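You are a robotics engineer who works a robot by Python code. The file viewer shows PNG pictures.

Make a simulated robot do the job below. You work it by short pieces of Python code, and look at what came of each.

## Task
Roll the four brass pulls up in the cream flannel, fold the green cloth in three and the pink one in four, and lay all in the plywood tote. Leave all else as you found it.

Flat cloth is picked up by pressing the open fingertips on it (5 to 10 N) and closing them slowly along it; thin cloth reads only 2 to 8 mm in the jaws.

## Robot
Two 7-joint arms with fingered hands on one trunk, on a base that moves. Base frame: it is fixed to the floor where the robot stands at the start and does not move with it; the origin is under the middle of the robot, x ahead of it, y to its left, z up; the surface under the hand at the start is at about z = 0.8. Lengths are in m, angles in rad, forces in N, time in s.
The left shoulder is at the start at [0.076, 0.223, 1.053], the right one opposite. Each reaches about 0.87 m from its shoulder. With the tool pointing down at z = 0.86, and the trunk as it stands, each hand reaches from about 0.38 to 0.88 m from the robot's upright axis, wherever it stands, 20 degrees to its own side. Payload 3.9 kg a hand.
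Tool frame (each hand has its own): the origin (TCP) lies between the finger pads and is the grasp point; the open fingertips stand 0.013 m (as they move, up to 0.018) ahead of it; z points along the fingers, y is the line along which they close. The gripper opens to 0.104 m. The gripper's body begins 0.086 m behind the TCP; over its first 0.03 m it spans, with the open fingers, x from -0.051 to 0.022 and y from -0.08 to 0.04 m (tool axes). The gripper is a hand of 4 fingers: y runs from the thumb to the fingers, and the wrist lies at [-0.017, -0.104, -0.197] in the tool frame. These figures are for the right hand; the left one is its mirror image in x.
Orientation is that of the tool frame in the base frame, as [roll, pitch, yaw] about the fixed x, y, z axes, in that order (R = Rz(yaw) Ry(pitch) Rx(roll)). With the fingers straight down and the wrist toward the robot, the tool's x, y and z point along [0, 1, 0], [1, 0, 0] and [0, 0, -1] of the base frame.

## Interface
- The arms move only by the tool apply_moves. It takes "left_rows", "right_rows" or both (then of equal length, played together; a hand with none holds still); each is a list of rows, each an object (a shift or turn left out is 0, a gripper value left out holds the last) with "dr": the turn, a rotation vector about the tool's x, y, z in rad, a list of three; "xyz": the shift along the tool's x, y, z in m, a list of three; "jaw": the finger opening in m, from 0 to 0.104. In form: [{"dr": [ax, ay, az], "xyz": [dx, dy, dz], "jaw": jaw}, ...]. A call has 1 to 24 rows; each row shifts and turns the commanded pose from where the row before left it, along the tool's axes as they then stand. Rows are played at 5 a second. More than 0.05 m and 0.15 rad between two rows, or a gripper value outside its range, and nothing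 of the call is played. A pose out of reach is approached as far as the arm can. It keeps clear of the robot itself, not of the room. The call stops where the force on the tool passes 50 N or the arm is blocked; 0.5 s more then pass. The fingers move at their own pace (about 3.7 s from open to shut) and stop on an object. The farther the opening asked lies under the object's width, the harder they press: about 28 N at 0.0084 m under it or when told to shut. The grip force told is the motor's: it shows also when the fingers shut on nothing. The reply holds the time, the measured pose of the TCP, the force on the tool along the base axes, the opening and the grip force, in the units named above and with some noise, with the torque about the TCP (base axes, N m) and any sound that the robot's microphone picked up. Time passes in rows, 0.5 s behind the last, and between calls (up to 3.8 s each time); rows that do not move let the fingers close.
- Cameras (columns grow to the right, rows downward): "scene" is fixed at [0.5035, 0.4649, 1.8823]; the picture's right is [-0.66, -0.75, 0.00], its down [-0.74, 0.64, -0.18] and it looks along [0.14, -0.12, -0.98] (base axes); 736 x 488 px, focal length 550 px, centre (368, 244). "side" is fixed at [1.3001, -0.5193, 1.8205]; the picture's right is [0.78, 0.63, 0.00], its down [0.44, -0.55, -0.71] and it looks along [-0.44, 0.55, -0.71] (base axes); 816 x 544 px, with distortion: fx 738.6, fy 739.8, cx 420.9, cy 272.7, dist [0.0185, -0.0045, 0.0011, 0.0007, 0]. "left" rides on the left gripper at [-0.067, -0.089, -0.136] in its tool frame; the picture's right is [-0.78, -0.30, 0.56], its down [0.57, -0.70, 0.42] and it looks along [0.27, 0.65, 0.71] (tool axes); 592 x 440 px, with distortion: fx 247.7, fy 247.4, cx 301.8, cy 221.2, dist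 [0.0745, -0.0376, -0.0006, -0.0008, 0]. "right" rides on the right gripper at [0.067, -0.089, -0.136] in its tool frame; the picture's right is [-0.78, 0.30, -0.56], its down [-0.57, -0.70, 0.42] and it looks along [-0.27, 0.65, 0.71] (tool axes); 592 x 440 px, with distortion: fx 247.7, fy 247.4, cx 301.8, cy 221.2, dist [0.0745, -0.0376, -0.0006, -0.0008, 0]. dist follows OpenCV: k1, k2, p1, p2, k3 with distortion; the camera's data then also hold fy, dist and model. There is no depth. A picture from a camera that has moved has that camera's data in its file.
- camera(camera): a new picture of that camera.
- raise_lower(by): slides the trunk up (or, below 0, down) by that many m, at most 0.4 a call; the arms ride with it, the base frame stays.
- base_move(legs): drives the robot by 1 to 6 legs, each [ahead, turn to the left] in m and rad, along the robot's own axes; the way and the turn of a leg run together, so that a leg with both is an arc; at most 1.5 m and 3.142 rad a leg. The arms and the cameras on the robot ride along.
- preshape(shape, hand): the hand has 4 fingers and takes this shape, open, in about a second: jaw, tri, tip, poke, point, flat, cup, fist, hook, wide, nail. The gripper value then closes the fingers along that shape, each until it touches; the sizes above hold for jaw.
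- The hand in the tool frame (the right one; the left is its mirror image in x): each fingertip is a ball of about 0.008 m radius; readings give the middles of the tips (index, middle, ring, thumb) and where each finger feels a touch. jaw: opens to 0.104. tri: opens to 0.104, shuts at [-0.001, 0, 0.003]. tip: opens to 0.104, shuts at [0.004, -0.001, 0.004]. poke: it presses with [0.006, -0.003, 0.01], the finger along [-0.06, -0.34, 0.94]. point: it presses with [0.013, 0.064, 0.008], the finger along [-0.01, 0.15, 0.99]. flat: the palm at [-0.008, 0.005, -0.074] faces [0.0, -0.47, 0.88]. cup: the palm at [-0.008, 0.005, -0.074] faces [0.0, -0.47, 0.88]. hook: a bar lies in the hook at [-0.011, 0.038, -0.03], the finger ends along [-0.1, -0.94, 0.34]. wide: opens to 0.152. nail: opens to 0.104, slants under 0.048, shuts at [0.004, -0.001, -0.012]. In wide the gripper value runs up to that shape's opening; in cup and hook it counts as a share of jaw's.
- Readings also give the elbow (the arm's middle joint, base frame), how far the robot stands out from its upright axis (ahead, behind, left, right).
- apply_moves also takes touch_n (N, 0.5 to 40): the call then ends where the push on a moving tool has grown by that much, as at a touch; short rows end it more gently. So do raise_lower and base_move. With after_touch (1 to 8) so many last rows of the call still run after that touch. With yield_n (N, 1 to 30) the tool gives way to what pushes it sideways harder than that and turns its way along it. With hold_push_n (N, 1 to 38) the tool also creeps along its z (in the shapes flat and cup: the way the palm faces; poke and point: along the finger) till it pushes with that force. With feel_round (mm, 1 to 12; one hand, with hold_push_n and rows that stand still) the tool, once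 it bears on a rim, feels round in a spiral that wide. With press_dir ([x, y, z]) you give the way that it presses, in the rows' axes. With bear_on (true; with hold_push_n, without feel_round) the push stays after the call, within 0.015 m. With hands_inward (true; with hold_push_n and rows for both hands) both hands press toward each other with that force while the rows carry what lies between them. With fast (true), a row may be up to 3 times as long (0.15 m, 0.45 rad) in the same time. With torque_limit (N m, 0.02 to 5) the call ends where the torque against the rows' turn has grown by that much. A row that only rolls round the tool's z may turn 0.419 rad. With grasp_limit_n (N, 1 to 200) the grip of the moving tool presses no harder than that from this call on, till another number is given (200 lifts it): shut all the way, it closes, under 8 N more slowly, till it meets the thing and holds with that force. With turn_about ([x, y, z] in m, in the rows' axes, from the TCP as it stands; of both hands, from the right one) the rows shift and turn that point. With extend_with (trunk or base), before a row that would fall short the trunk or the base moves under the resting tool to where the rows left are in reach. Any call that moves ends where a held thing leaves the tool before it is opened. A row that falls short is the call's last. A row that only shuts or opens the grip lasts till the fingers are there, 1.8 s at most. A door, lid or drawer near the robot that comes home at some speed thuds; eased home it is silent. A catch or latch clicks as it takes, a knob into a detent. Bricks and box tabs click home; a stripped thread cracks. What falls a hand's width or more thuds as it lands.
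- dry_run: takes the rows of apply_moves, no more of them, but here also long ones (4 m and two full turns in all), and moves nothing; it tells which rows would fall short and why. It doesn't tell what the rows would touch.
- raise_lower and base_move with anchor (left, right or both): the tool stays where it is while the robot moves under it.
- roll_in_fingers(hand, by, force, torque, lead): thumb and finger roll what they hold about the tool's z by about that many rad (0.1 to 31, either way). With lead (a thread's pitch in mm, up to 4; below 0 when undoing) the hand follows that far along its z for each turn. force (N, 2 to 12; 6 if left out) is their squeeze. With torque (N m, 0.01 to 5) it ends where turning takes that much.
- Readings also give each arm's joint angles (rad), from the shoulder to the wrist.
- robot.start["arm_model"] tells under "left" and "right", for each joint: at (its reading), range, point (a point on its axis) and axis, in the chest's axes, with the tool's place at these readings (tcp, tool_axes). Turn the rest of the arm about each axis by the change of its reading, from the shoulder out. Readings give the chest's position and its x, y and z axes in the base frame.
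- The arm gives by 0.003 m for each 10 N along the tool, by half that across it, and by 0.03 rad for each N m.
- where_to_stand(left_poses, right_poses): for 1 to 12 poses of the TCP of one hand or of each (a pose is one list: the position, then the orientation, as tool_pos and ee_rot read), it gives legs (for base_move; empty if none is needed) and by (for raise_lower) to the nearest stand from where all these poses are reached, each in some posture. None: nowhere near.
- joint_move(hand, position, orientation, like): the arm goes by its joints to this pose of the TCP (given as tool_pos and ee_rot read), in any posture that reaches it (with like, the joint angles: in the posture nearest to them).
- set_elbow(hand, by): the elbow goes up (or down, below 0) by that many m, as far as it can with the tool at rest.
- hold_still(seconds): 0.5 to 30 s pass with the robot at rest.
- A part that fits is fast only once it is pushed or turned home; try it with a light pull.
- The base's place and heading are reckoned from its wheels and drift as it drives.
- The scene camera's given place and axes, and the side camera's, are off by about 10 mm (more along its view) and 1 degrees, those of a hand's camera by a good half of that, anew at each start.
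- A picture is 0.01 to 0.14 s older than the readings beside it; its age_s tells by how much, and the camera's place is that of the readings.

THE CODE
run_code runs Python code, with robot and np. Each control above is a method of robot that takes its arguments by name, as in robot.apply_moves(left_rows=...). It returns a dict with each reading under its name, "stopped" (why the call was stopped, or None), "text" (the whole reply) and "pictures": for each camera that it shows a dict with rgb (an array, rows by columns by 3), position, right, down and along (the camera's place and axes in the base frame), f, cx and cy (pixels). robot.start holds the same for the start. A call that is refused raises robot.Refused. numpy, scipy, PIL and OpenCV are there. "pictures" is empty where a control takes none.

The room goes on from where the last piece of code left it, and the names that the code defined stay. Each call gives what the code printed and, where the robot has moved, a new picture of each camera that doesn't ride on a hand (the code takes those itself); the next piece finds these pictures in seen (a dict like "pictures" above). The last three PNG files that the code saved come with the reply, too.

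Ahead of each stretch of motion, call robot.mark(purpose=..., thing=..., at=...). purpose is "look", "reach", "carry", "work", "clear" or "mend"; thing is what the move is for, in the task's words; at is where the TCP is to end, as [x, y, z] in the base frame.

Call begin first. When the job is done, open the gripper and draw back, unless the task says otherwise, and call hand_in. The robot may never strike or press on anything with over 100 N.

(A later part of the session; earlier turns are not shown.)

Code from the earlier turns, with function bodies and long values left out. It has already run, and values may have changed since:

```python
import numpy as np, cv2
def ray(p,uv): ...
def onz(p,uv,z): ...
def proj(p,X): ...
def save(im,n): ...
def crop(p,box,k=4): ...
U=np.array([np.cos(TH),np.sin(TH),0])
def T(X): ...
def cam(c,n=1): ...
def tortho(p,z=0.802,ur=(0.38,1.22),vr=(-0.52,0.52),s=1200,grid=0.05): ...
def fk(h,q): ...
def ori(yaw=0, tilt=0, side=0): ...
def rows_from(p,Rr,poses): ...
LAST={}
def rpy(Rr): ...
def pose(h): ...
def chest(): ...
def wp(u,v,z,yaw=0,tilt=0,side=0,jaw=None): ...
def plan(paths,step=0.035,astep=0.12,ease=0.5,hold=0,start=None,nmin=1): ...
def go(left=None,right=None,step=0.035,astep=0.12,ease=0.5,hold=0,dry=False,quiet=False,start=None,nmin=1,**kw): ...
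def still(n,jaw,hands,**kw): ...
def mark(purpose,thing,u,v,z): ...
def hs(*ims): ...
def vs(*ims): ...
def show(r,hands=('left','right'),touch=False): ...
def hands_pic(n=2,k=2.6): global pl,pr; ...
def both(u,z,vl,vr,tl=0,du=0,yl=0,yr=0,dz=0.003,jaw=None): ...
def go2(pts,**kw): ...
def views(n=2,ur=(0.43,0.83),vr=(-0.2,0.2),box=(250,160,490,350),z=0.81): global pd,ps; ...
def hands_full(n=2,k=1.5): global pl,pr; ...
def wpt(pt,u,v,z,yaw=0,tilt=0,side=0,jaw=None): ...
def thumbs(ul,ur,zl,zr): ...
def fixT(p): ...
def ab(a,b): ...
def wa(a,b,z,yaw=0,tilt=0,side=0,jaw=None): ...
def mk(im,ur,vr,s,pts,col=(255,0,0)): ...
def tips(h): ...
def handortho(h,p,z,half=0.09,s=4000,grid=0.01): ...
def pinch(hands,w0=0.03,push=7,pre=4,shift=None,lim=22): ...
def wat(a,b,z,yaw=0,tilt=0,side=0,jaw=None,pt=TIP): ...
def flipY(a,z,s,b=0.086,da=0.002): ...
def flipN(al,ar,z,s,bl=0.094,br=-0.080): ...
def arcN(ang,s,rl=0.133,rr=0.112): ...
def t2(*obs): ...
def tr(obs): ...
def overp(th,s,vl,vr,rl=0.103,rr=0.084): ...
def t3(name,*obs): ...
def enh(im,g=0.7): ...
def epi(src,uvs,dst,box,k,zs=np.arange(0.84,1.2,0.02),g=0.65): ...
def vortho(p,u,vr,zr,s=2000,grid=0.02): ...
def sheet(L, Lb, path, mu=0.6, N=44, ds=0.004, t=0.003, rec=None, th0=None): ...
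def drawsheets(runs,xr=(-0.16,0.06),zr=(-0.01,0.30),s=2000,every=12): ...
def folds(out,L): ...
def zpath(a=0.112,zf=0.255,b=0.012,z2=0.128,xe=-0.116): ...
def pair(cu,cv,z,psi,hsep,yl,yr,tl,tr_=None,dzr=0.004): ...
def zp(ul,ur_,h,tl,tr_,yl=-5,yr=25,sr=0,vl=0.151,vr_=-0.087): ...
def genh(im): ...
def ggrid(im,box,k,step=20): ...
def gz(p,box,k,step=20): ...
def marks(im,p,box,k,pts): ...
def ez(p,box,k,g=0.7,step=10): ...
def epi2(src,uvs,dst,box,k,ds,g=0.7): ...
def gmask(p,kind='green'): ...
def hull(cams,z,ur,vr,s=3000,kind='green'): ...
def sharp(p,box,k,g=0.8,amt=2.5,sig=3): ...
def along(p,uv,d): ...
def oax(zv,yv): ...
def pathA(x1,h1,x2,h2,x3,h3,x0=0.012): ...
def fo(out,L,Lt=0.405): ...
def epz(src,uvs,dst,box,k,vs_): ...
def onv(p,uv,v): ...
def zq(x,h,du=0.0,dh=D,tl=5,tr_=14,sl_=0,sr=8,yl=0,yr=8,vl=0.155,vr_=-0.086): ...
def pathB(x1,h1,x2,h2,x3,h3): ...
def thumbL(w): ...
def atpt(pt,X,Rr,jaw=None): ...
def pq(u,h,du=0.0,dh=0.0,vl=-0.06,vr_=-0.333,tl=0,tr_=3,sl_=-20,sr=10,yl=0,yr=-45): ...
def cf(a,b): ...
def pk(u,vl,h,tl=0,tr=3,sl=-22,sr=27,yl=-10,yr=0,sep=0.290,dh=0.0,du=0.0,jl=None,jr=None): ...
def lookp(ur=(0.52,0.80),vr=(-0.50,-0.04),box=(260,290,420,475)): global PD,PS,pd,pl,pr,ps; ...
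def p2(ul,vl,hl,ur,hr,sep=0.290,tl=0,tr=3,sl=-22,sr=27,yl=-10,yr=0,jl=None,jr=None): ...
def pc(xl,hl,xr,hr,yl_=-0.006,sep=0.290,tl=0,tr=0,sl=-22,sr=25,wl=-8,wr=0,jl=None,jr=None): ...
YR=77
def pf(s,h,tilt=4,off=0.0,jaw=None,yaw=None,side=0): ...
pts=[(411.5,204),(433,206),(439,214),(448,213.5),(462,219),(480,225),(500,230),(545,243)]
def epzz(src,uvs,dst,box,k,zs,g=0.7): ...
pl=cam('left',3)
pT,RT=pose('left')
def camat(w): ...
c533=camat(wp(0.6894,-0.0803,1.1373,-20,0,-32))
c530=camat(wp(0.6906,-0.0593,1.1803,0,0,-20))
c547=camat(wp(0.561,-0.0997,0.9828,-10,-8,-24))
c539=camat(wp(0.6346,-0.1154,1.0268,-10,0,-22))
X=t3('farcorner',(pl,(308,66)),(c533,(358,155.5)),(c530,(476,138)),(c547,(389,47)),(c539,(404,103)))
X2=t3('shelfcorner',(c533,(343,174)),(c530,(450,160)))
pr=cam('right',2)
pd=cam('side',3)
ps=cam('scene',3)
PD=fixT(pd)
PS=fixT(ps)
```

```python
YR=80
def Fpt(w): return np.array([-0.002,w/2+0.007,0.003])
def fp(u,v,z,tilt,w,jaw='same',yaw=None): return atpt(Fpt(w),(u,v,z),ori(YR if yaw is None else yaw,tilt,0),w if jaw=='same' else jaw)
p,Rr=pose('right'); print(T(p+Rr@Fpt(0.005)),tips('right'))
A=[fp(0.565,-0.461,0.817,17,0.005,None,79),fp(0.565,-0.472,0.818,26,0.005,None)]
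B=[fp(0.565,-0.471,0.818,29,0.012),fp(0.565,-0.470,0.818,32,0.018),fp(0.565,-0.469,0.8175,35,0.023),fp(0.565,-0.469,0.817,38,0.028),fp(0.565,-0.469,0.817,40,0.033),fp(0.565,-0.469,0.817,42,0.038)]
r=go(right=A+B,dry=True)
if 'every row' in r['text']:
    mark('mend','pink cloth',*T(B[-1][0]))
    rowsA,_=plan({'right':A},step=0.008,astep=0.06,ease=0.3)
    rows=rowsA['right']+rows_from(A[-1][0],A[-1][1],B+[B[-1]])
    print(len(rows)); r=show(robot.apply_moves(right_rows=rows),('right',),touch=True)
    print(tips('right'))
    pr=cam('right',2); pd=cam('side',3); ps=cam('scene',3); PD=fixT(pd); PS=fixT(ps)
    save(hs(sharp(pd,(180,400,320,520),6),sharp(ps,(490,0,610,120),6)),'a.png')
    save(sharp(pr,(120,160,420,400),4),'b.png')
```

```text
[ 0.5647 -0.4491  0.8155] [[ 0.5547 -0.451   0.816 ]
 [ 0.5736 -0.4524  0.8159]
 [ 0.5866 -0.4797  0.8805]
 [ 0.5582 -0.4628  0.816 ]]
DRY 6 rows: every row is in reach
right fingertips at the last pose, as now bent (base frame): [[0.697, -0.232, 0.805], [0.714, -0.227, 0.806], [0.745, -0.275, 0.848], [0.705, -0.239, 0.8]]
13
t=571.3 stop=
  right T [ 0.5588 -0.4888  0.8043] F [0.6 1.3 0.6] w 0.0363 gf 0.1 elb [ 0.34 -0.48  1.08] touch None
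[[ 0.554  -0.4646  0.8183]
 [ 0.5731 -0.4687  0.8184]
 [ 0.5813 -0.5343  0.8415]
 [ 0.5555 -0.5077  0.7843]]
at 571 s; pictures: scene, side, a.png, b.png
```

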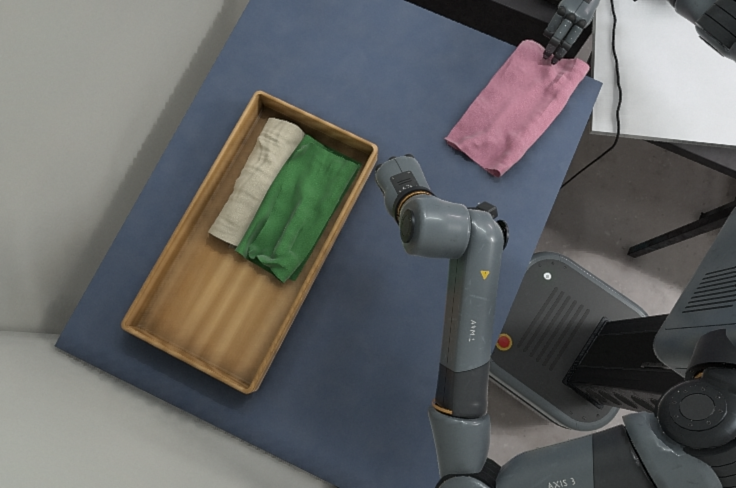

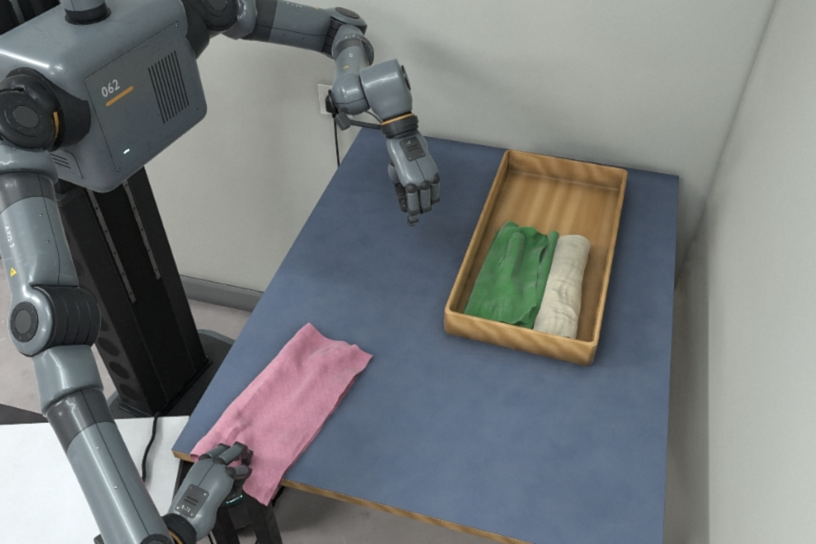

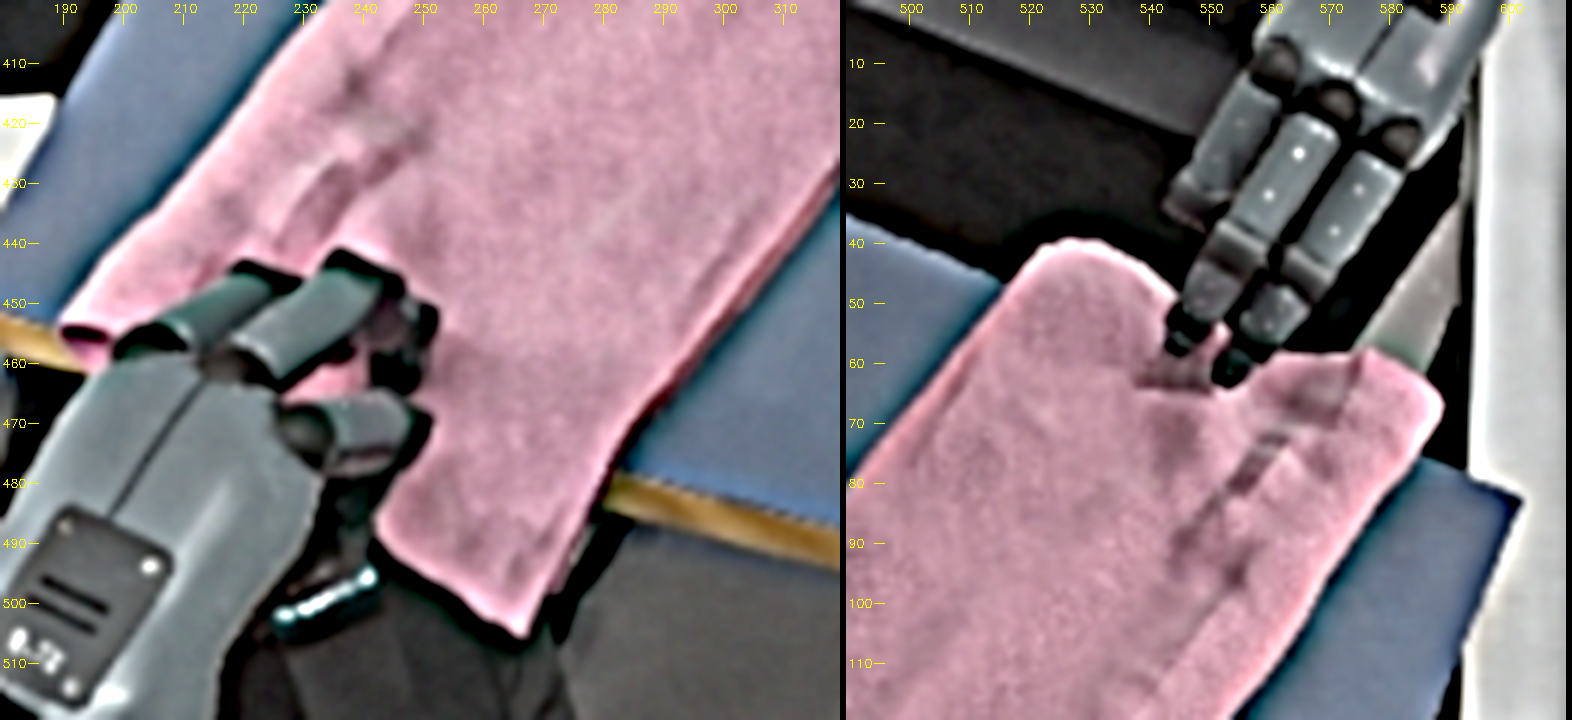

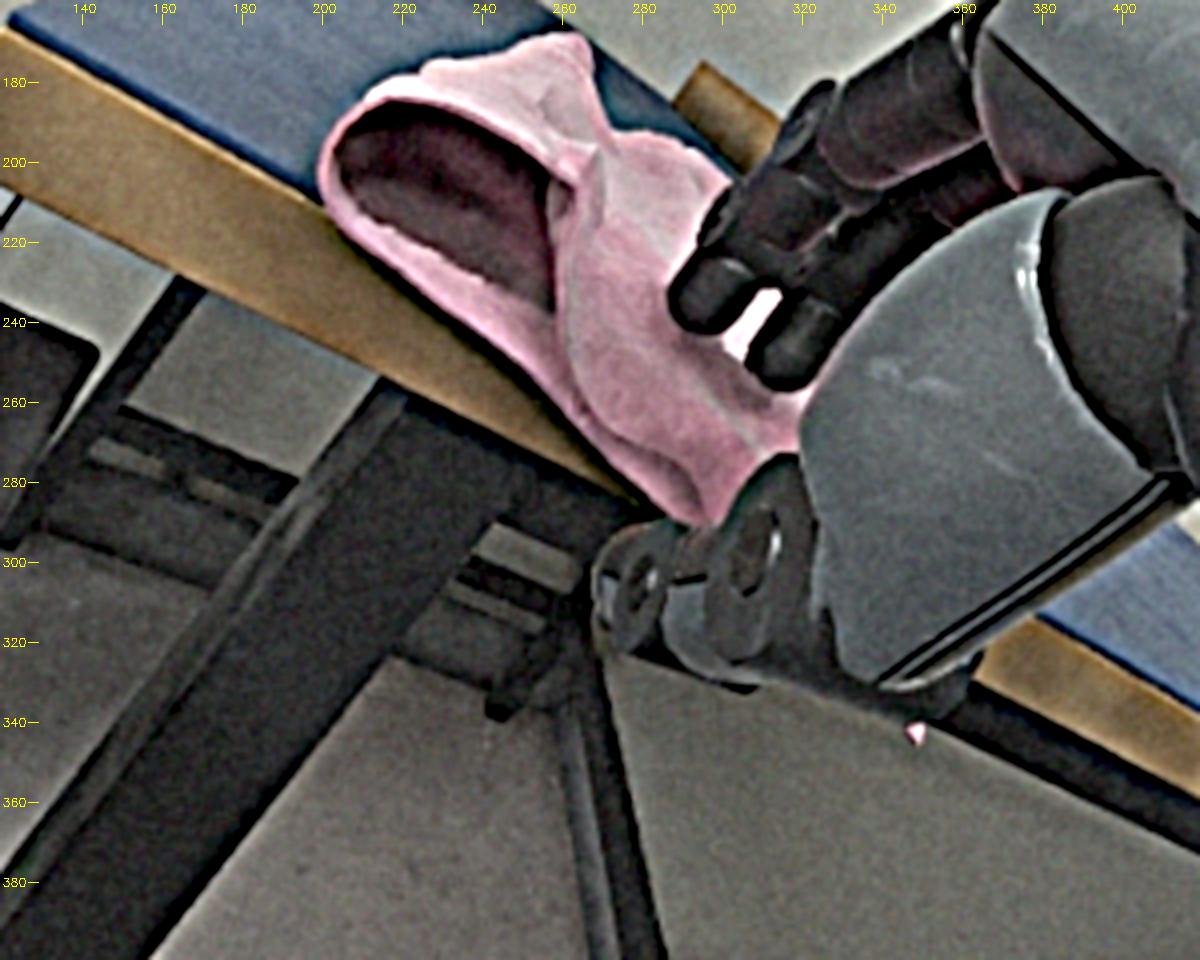

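```python
pr=cam('right',4)
def onu(p,uv,u):
    v=ray(p,uv); o=np.array(p['position']); return T(o+v*(u-o@U)/(v@U))
box=(230,215,330,325)
pts={}
for v in (-0.471,-0.48,-0.49,-0.50):
    for z in (0.802,0.792,0.782): pts['%d,%d'%(round((-0.471-v)*1000),round((z-0.802)*1000))]=(0.556,v,z)
tp=tips('right'); pts.update({'i':tp[0],'m':tp[1],'t':tp[3]})
save(marks(sharp(pr,box,10),pr,box,10,pts),'a.png')
for uv in [(262,259),(270,270),(280,281),(292,290),(270,266),(285,272),(293,284)]: print(uv,onu(pr,uv,0.556).round(4),onu(pr,uv,0.565).round(4))
print(T(pr['position']))
t3('FRtop',(pr,(349,346)),(PD,(266.5,505.5)))
```

```text
(262, 259) [ 0.556  -0.4406  0.7772] [ 0.565  -0.4204  0.7693]
(270, 270) [ 0.556  -0.4656  0.7824] [ 0.565 -0.448  0.775]
(280, 281) [ 0.556  -0.4878  0.7883] [ 0.565  -0.4726  0.7815]
(292, 290) [ 0.556  -0.5059  0.7949] [ 0.565  -0.4926  0.7888]
(270, 266) [ 0.556  -0.4612  0.7835] [ 0.565  -0.4432  0.7762]
(285, 272) [ 0.556  -0.4853  0.7947] [ 0.565  -0.4698  0.7886]
(293, 284) [ 0.556  -0.5025  0.7972] [ 0.565  -0.4889  0.7914]
[ 0.4719 -0.6299  0.8515]
FRtop [ 0.622  -0.5101  0.7794] [0.0007 0.0007]
at 571 s; pictures: a.png
```

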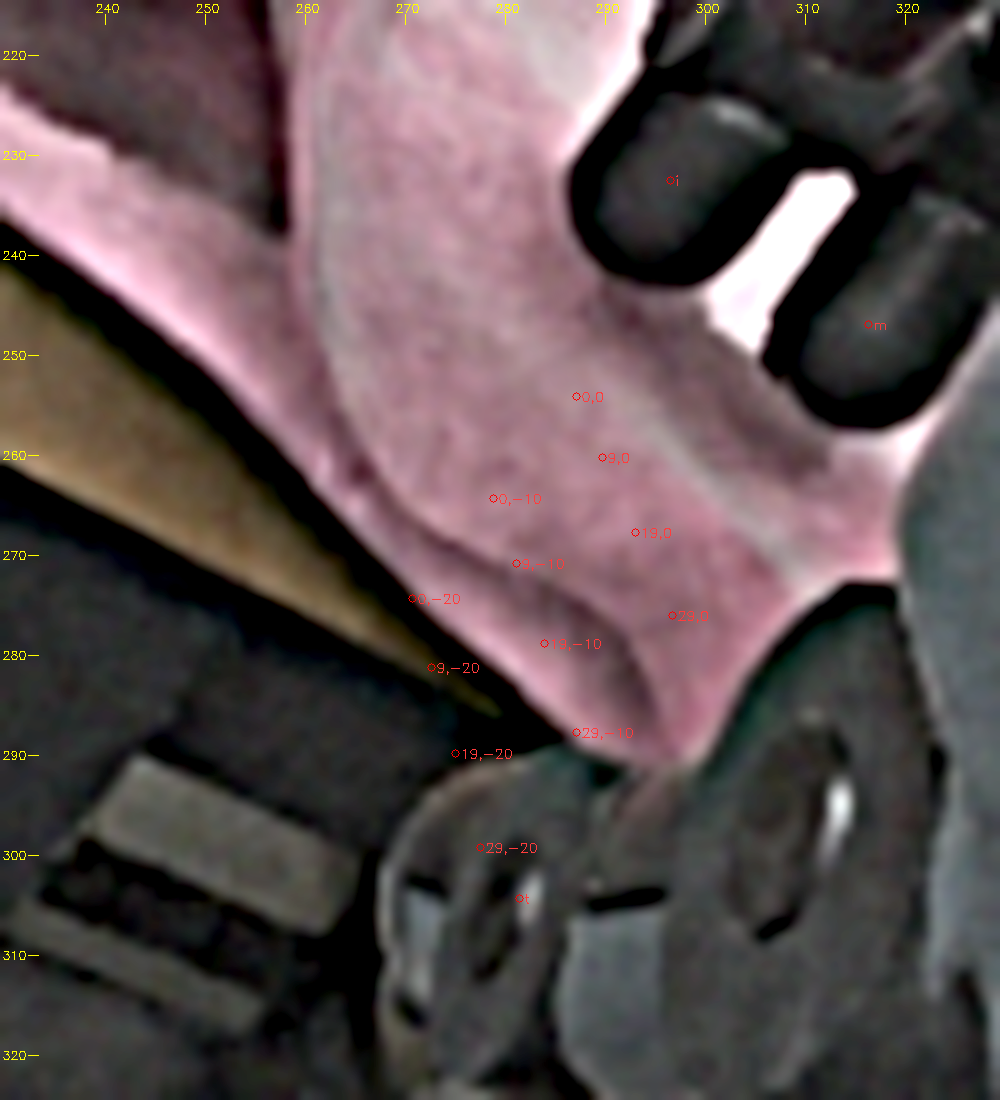

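```python
def th(y,w,jaw='same',zf=15):
    fy=y-(w*1000+12.7)*0.764
    return fp(0.565,-0.471-fy/1000,0.802+zf/1000,42,w,jaw)
S=[th(37,0.044),th(35,0.050),th(28,0.052),th(20,0.052),th(18,0.052)]
r=go(right=S,dry=True)
if 'every row' in r['text']:
    mark('reach','pink cloth',*T(th(16,0.005)[0]))
    r=show(robot.apply_moves(right_rows=rows_from(*pose('right'),S)),('right',),touch=True)
    print(tips('right'))
    pr=cam('right',2); tp=tips('right')
    box=(200,190,350,350)
    save(marks(sharp(pr,box,6),pr,box,6,{'i':tp[0],'m':tp[1],'t':tp[3],'E':(0.556,-0.493,0.79)}),'a.png')
```

```text
DRY 2 rows: every row is in reach
right fingertips at the last pose, as now bent (base frame): [[0.681, -0.194, 0.811], [0.701, -0.19, 0.811], [0.733, -0.248, 0.832], [0.699, -0.231, 0.777]]
t=571.9 stop=
  right T [ 0.559  -0.489   0.8043] F [0.3 1.3 0.8] w 0.0418 gf 0.0 elb [ 0.34 -0.48  1.08] touch None
   > right hand out of reach, approached as far as the arm can : row 1 (row 1: the arm is stretched; short by 0.004 m and 0.017 rad)
[[ 0.5541 -0.4632  0.8204]
 [ 0.5744 -0.4656  0.8204]
 [ 0.5814 -0.5344  0.8416]
 [ 0.5564 -0.5108  0.7823]]
at 572 s; pictures: scene, side, a.png
```

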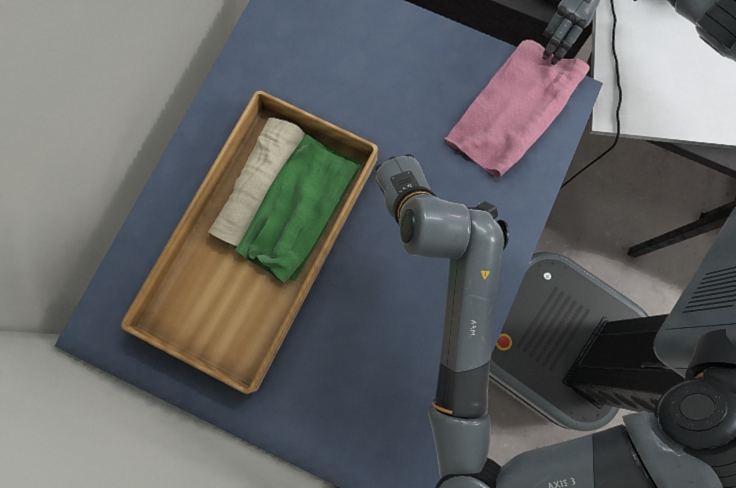

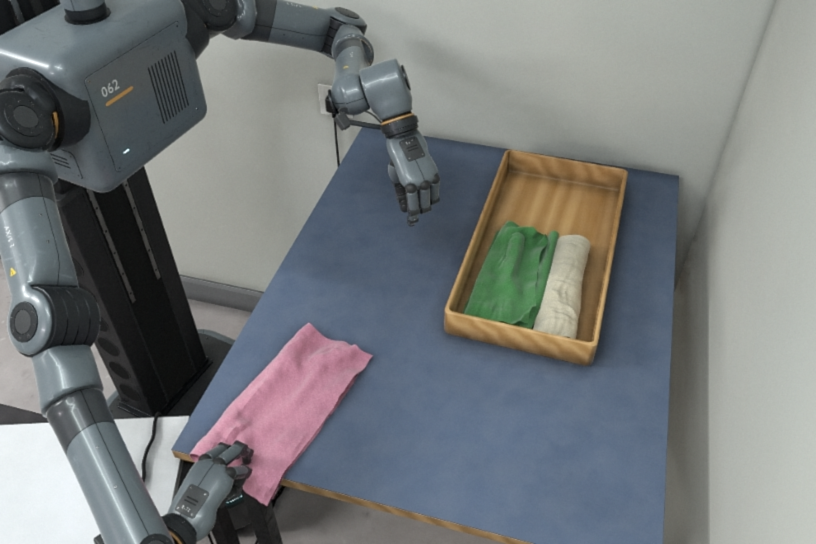

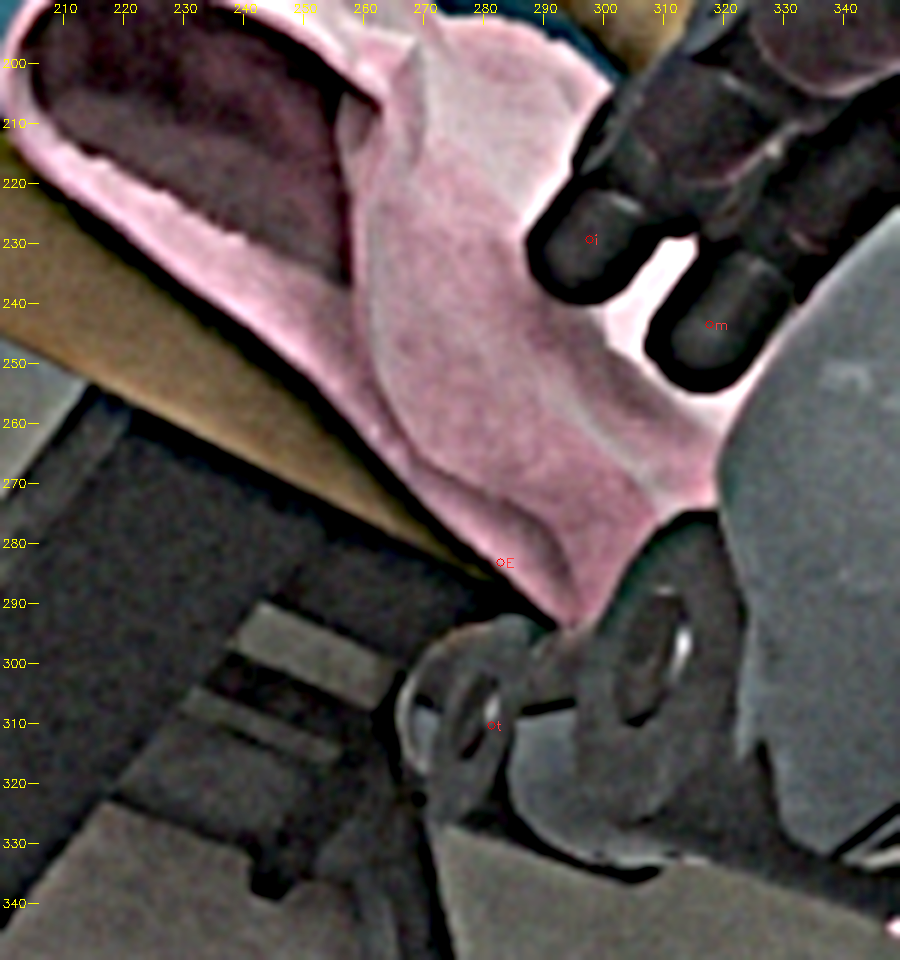

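```python
mark('reach','pink cloth',*T(th(16,0.005)[0]))
r=show(robot.raise_lower(by=-0.085,anchor='right'))
print(tips('right'))
S=[th(36,0.050),th(28,0.052),th(20,0.052),th(18,0.052)]
rows=rows_from(*pose('right'),S)
d=robot.dry_run(right_rows=rows); print(d['text'][:200])
if 'every row' in d['text']:
    r=show(robot.apply_moves(right_rows=rows),('right',),touch=True)
    print(tips('right'))
pr=cam('right',2); tp=tips('right')
box=(200,190,350,350)
save(marks(sharp(pr,box,6),pr,box,6,{'i':tp[0],'m':tp[1],'t':tp[3],'E':(0.556,-0.493,0.79)}),'a.png')
```

```text
t=573.8 stop=
  left T [ 0.6992 -0.0211  0.8959] F [ 0.3 -0.   0.1] w 0.0215 gf 0.0 elb [0.45 0.35 1.02] touch None
  right T [ 0.559  -0.4889  0.8046] F [ 0.1  0.8 -0.2] w 0.0422 gf 0.1 elb [ 0.26 -0.51  0.97] touch None
[[ 0.554  -0.4632  0.8207]
 [ 0.5743 -0.4655  0.8209]
 [ 0.5814 -0.5343  0.8419]
 [ 0.5566 -0.5106  0.7826]]
every row is in reach
right fingertips at the last pose, as now bent (base frame): [[0.681, -0.192, 0.813], [0.7, -0.187, 0.813], [0.733, -0.248, 0.831], [0.699, -0.233, 0.774]]
t=574.8 stop=
  right T [ 0.5587 -0.4656  0.7962] F [0.2 1.  0.4] w 0.05 gf 0.0 elb [ 0.24 -0.5   0.96] touch None
[[ 0.5535 -0.4372  0.8158]
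 [ 0.5744 -0.4397  0.8163]
 [ 0.5811 -0.5119  0.8324]
 [ 0.5551 -0.4886  0.7714]]
at 575 s; pictures: scene, side, a.png
```

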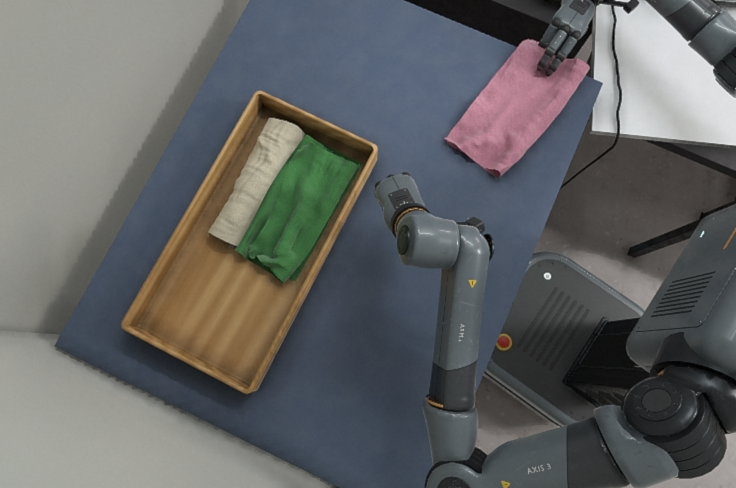

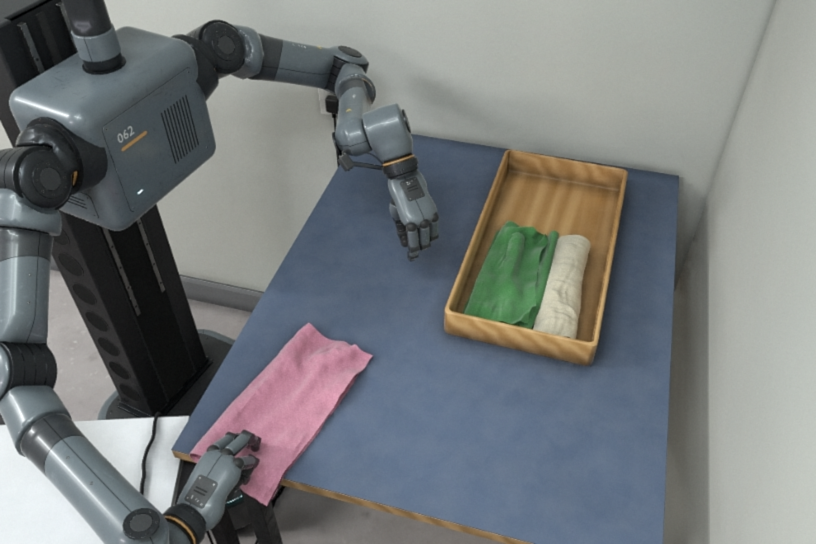

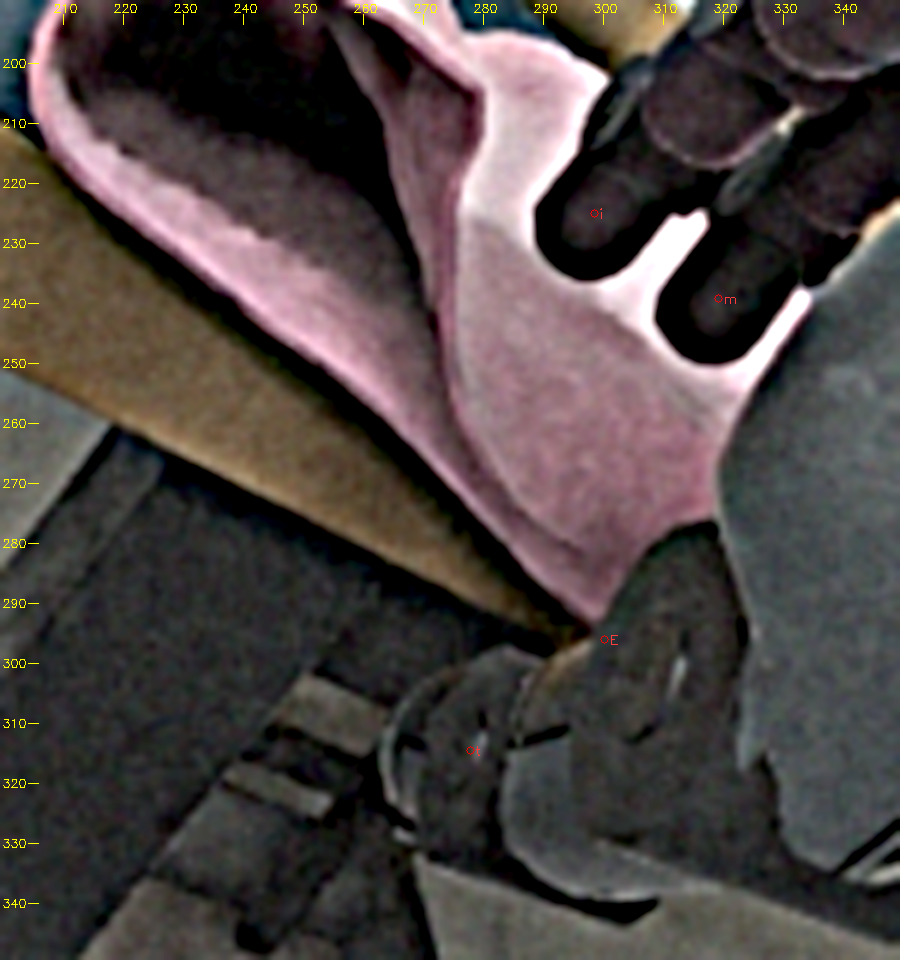

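```python
S=[th(17,0.046,zf=16),th(16.5,0.040,zf=16),th(16,0.034,zf=16),th(15.5,0.028,zf=16),th(15,0.022,zf=16),th(15,0.017,zf=16),th(15,0.013,zf=16),th(15,0.006,0.0,zf=16)]
rows=rows_from(*pose('right'),S)+[{'jaw':0.0}]
r=show(robot.apply_moves(right_rows=rows,grasp_limit_n=16),('right',),touch=True)
print(tips('right'))
pr=cam('right',2); pd=cam('side',2)
save(sharp(pr,(170,160,400,370),5),'a.png'); save(sharp(pd,(180,400,320,520),6),'b.png')
```

```text
t=577.1 stop=
  right T [ 0.5611 -0.4803  0.8139] F [0.6 0.7 1.6] w 0.0 gf 2.8 elb [ 0.25 -0.51  0.97] touch None
[[ 0.5547 -0.4718  0.813 ]
 [ 0.5736 -0.4752  0.8141]
 [ 0.583  -0.527   0.8495]
 [ 0.56   -0.4864  0.8041]]
at 578 s; pictures: scene, side, a.png, b.png
```

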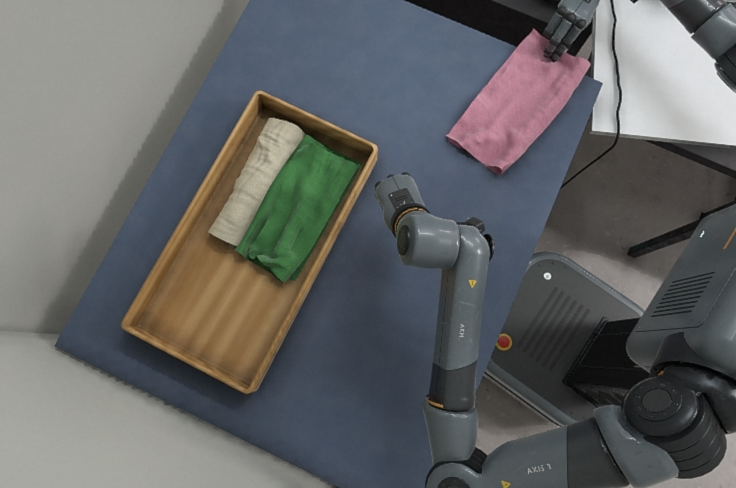

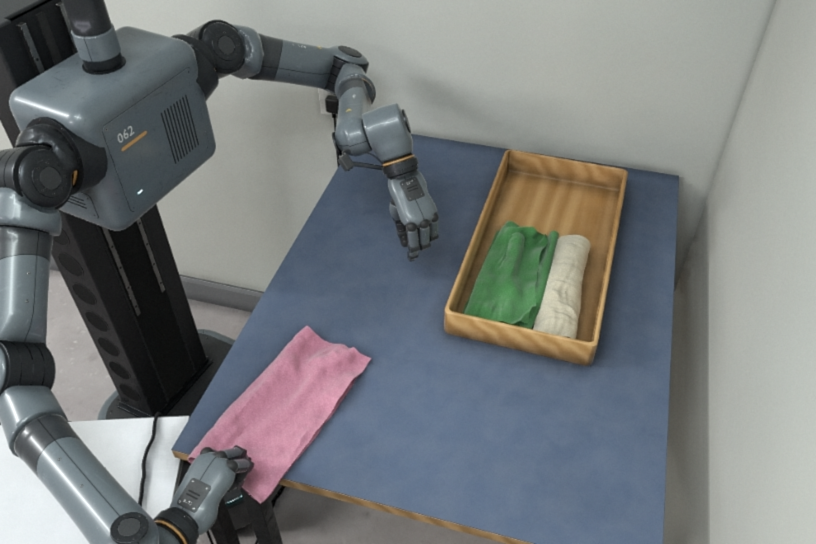

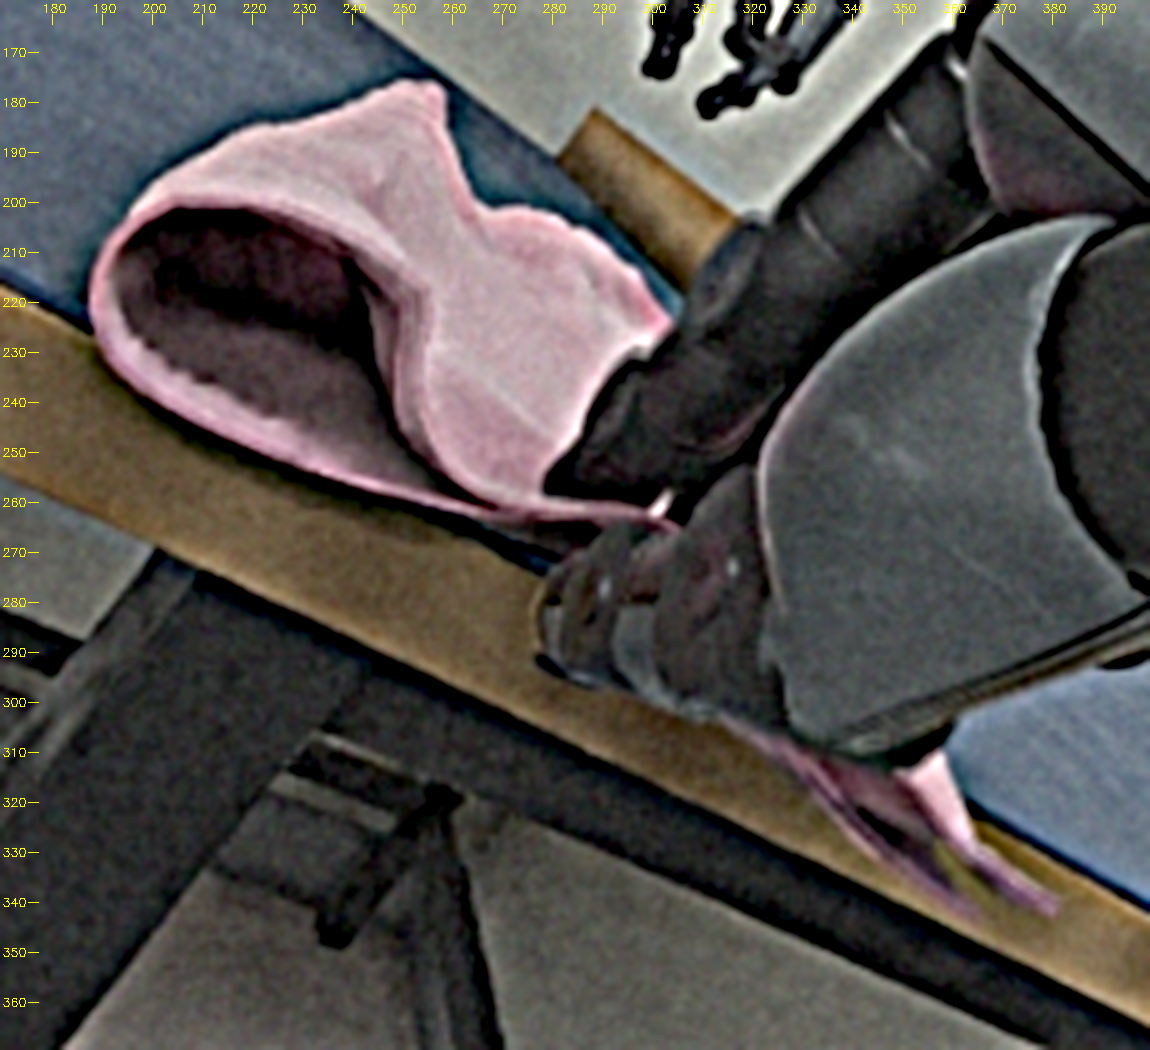

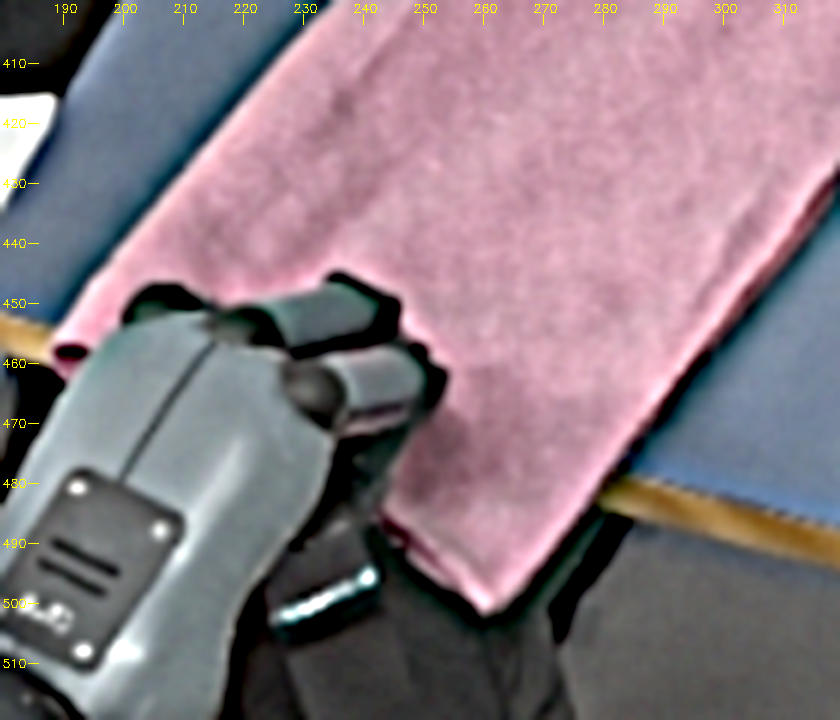

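```python
r=show(robot.hold_still(seconds=0.5),('right',))
ps=cam('scene',3); PS=fixT(ps); a0=tortho(PS,0.802,(0.42,0.76),(-0.54,-0.10),2000,0.02)
YR=79; a2=np.radians(YR); f2=np.array([np.cos(a2),np.sin(a2)]); P0=np.array([0.5611,-0.4803])
arc=[pf(0.003,0.040,38),pf(0.030,0.088,26),pf(0.080,0.125,11),pf(0.140,0.135,-3)]
if LAST['right_finger_force']>8:
    mark('work','pink cloth',*T(arc[-1][0]))
    go(right=arc,step=0.016,astep=0.07)
pr=cam('right',2); pd=cam('side',3); ps=cam('scene',3); PD=fixT(pd); PS=fixT(ps); pl=cam('left',2)
save(hs(a0,tortho(PS,0.802,(0.42,0.76),(-0.54,-0.10),2000,0.02)),'a.png')
save(hs(enh(pr['rgb']),enh(pl['rgb'])),'b.png'); save(sharp(pd,(200,280,400,480),5),'c.png')
```

```text
t=578.2 stop=
  right T [ 0.5609 -0.4805  0.814 ] F [0.9 0.8 2. ] w 0.0 gf 16.0 elb [ 0.25 -0.51  0.97] touch None
t=581.7 stop=
  right T [ 0.5876 -0.3425  0.9364] F [-1.3  0.1 -0.5] w 0.0 gf 16.8 elb [ 0.26 -0.54  1.04] touch None
at 582 s; pictures: scene, side, a.png, b.png, c.png
```

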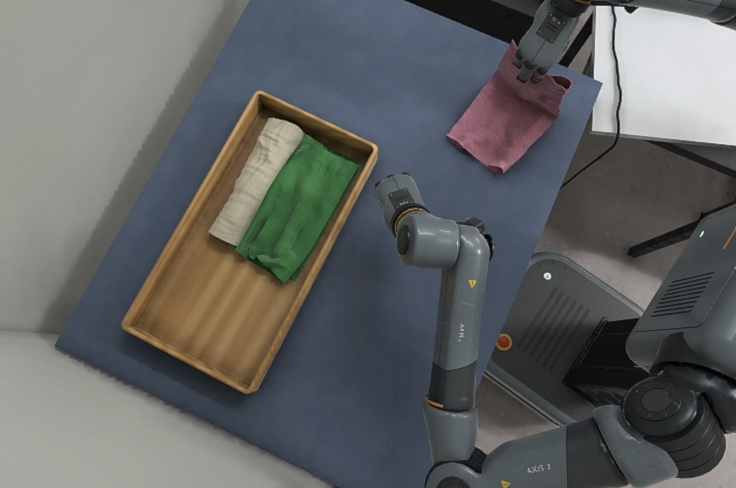

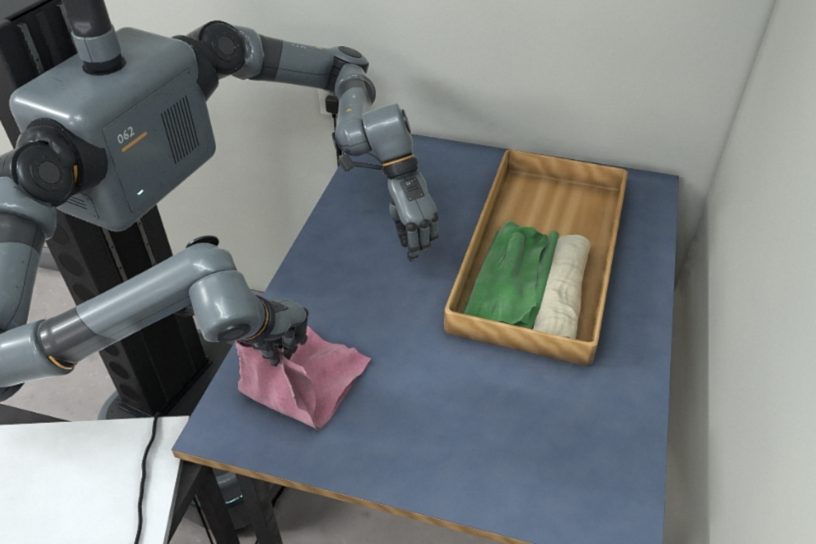

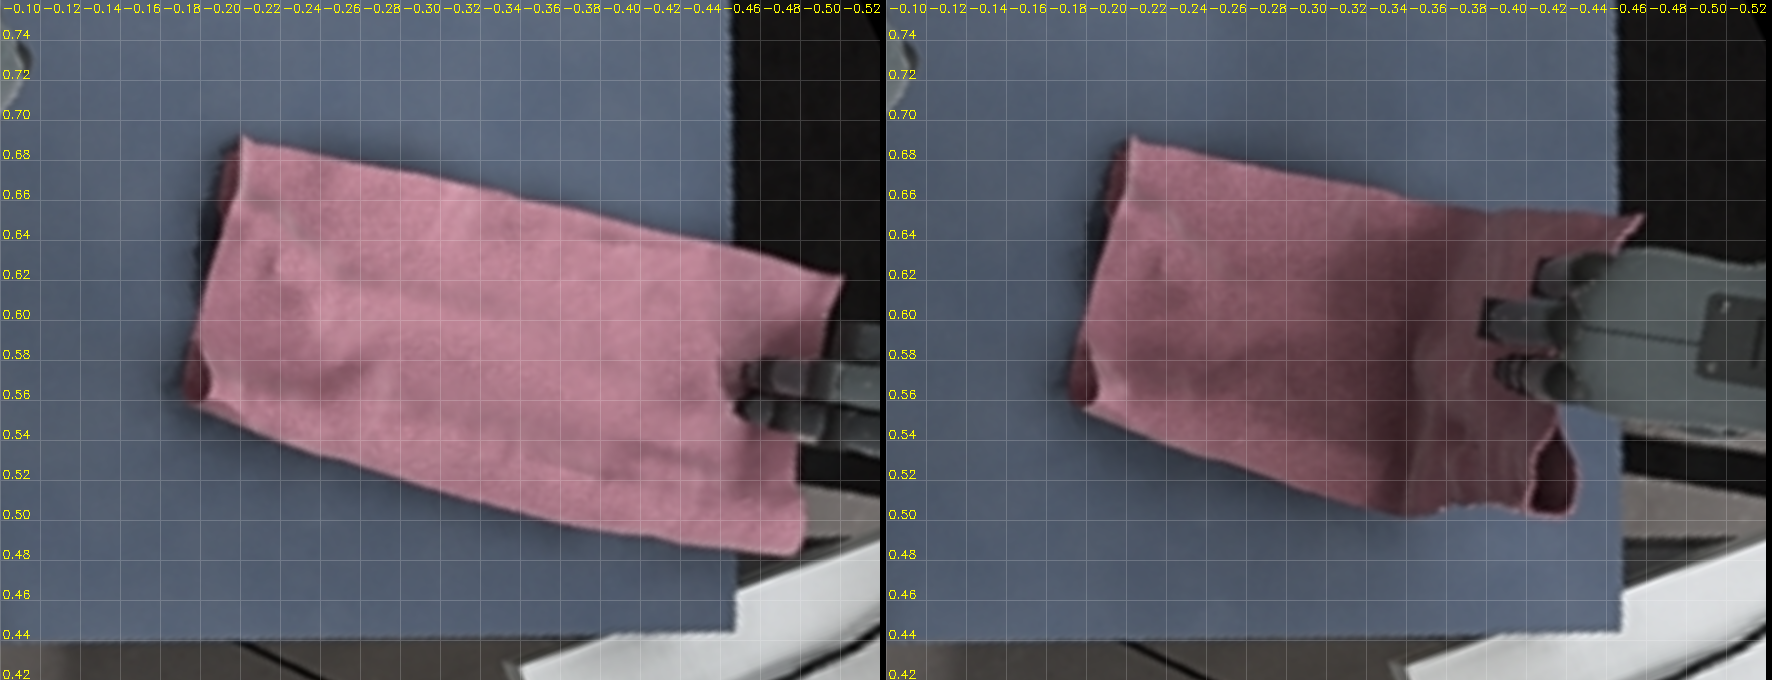

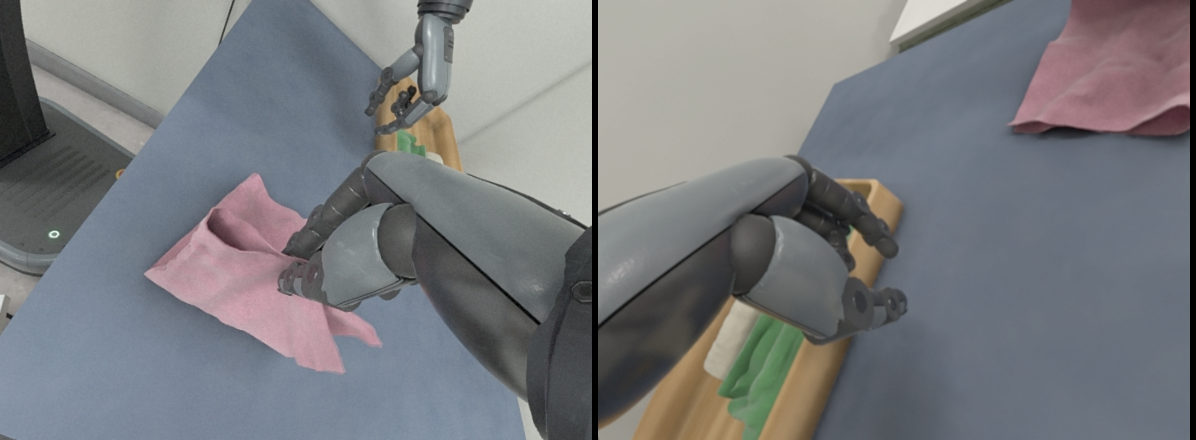

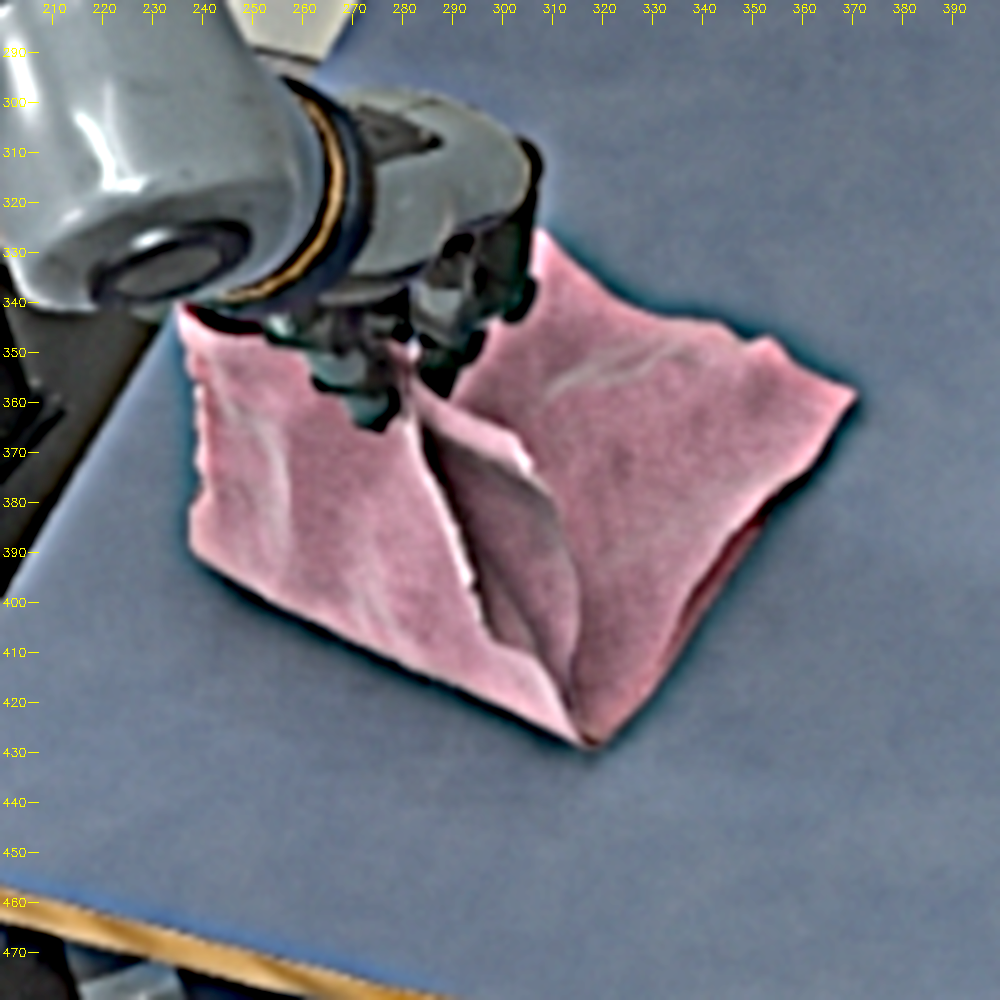

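```python
t3('outerfar',(pr,(345,372)),(PD,(294,397))); t3('innerfar',(pr,(381,345)),(PD,(305,371))); t3('foldnear',(pr,(145,273)),(PD,(238,390)))
t3('Lnear',(pr,(259,174)),(PD,(307,326)))
arc=[pf(0.185,0.122,-11,0.005),pf(0.222,0.096,-18,0.009),pf(0.246,0.066,-23,0.012)]
mark('work','pink cloth',*T(arc[-1][0]))
go(right=arc,step=0.014,astep=0.07)
pr=cam('right',2); pd=cam('side',3); ps=cam('scene',3); PD=fixT(pd); PS=fixT(ps); pl=cam('left',2)
save(hs(tortho(PD,0.802,(0.46,0.76),(-0.44,-0.10),2400,0.02),tortho(PS,0.802,(0.46,0.76),(-0.44,-0.10),2400,0.02)),'a.png')
save(hs(sharp(pr,(120,150,420,400),3),sharp(pl,(380,0,592,170),4)),'b.png'); save(sharp(pd,(220,280,400,440),6),'c.png')
```

```text
outerfar [ 0.6419 -0.3994  0.9237] [0.0057 0.0057]
innerfar [ 0.6494 -0.3768  0.9523] [0.0005 0.0005]
foldnear [ 0.5039 -0.3502  0.8171] [0.0008 0.0008]
Lnear [ 0.5636 -0.1941  0.8266] [0.001 0.001]
t=584.4 stop=
  right T [ 0.6204 -0.2415  0.8677] F [-2.1  0.6  0.2] w 0.0 gf 15.4 elb [ 0.36 -0.48  1.02] touch None
at 584 s; pictures: scene, side, a.png, b.png, c.png
```

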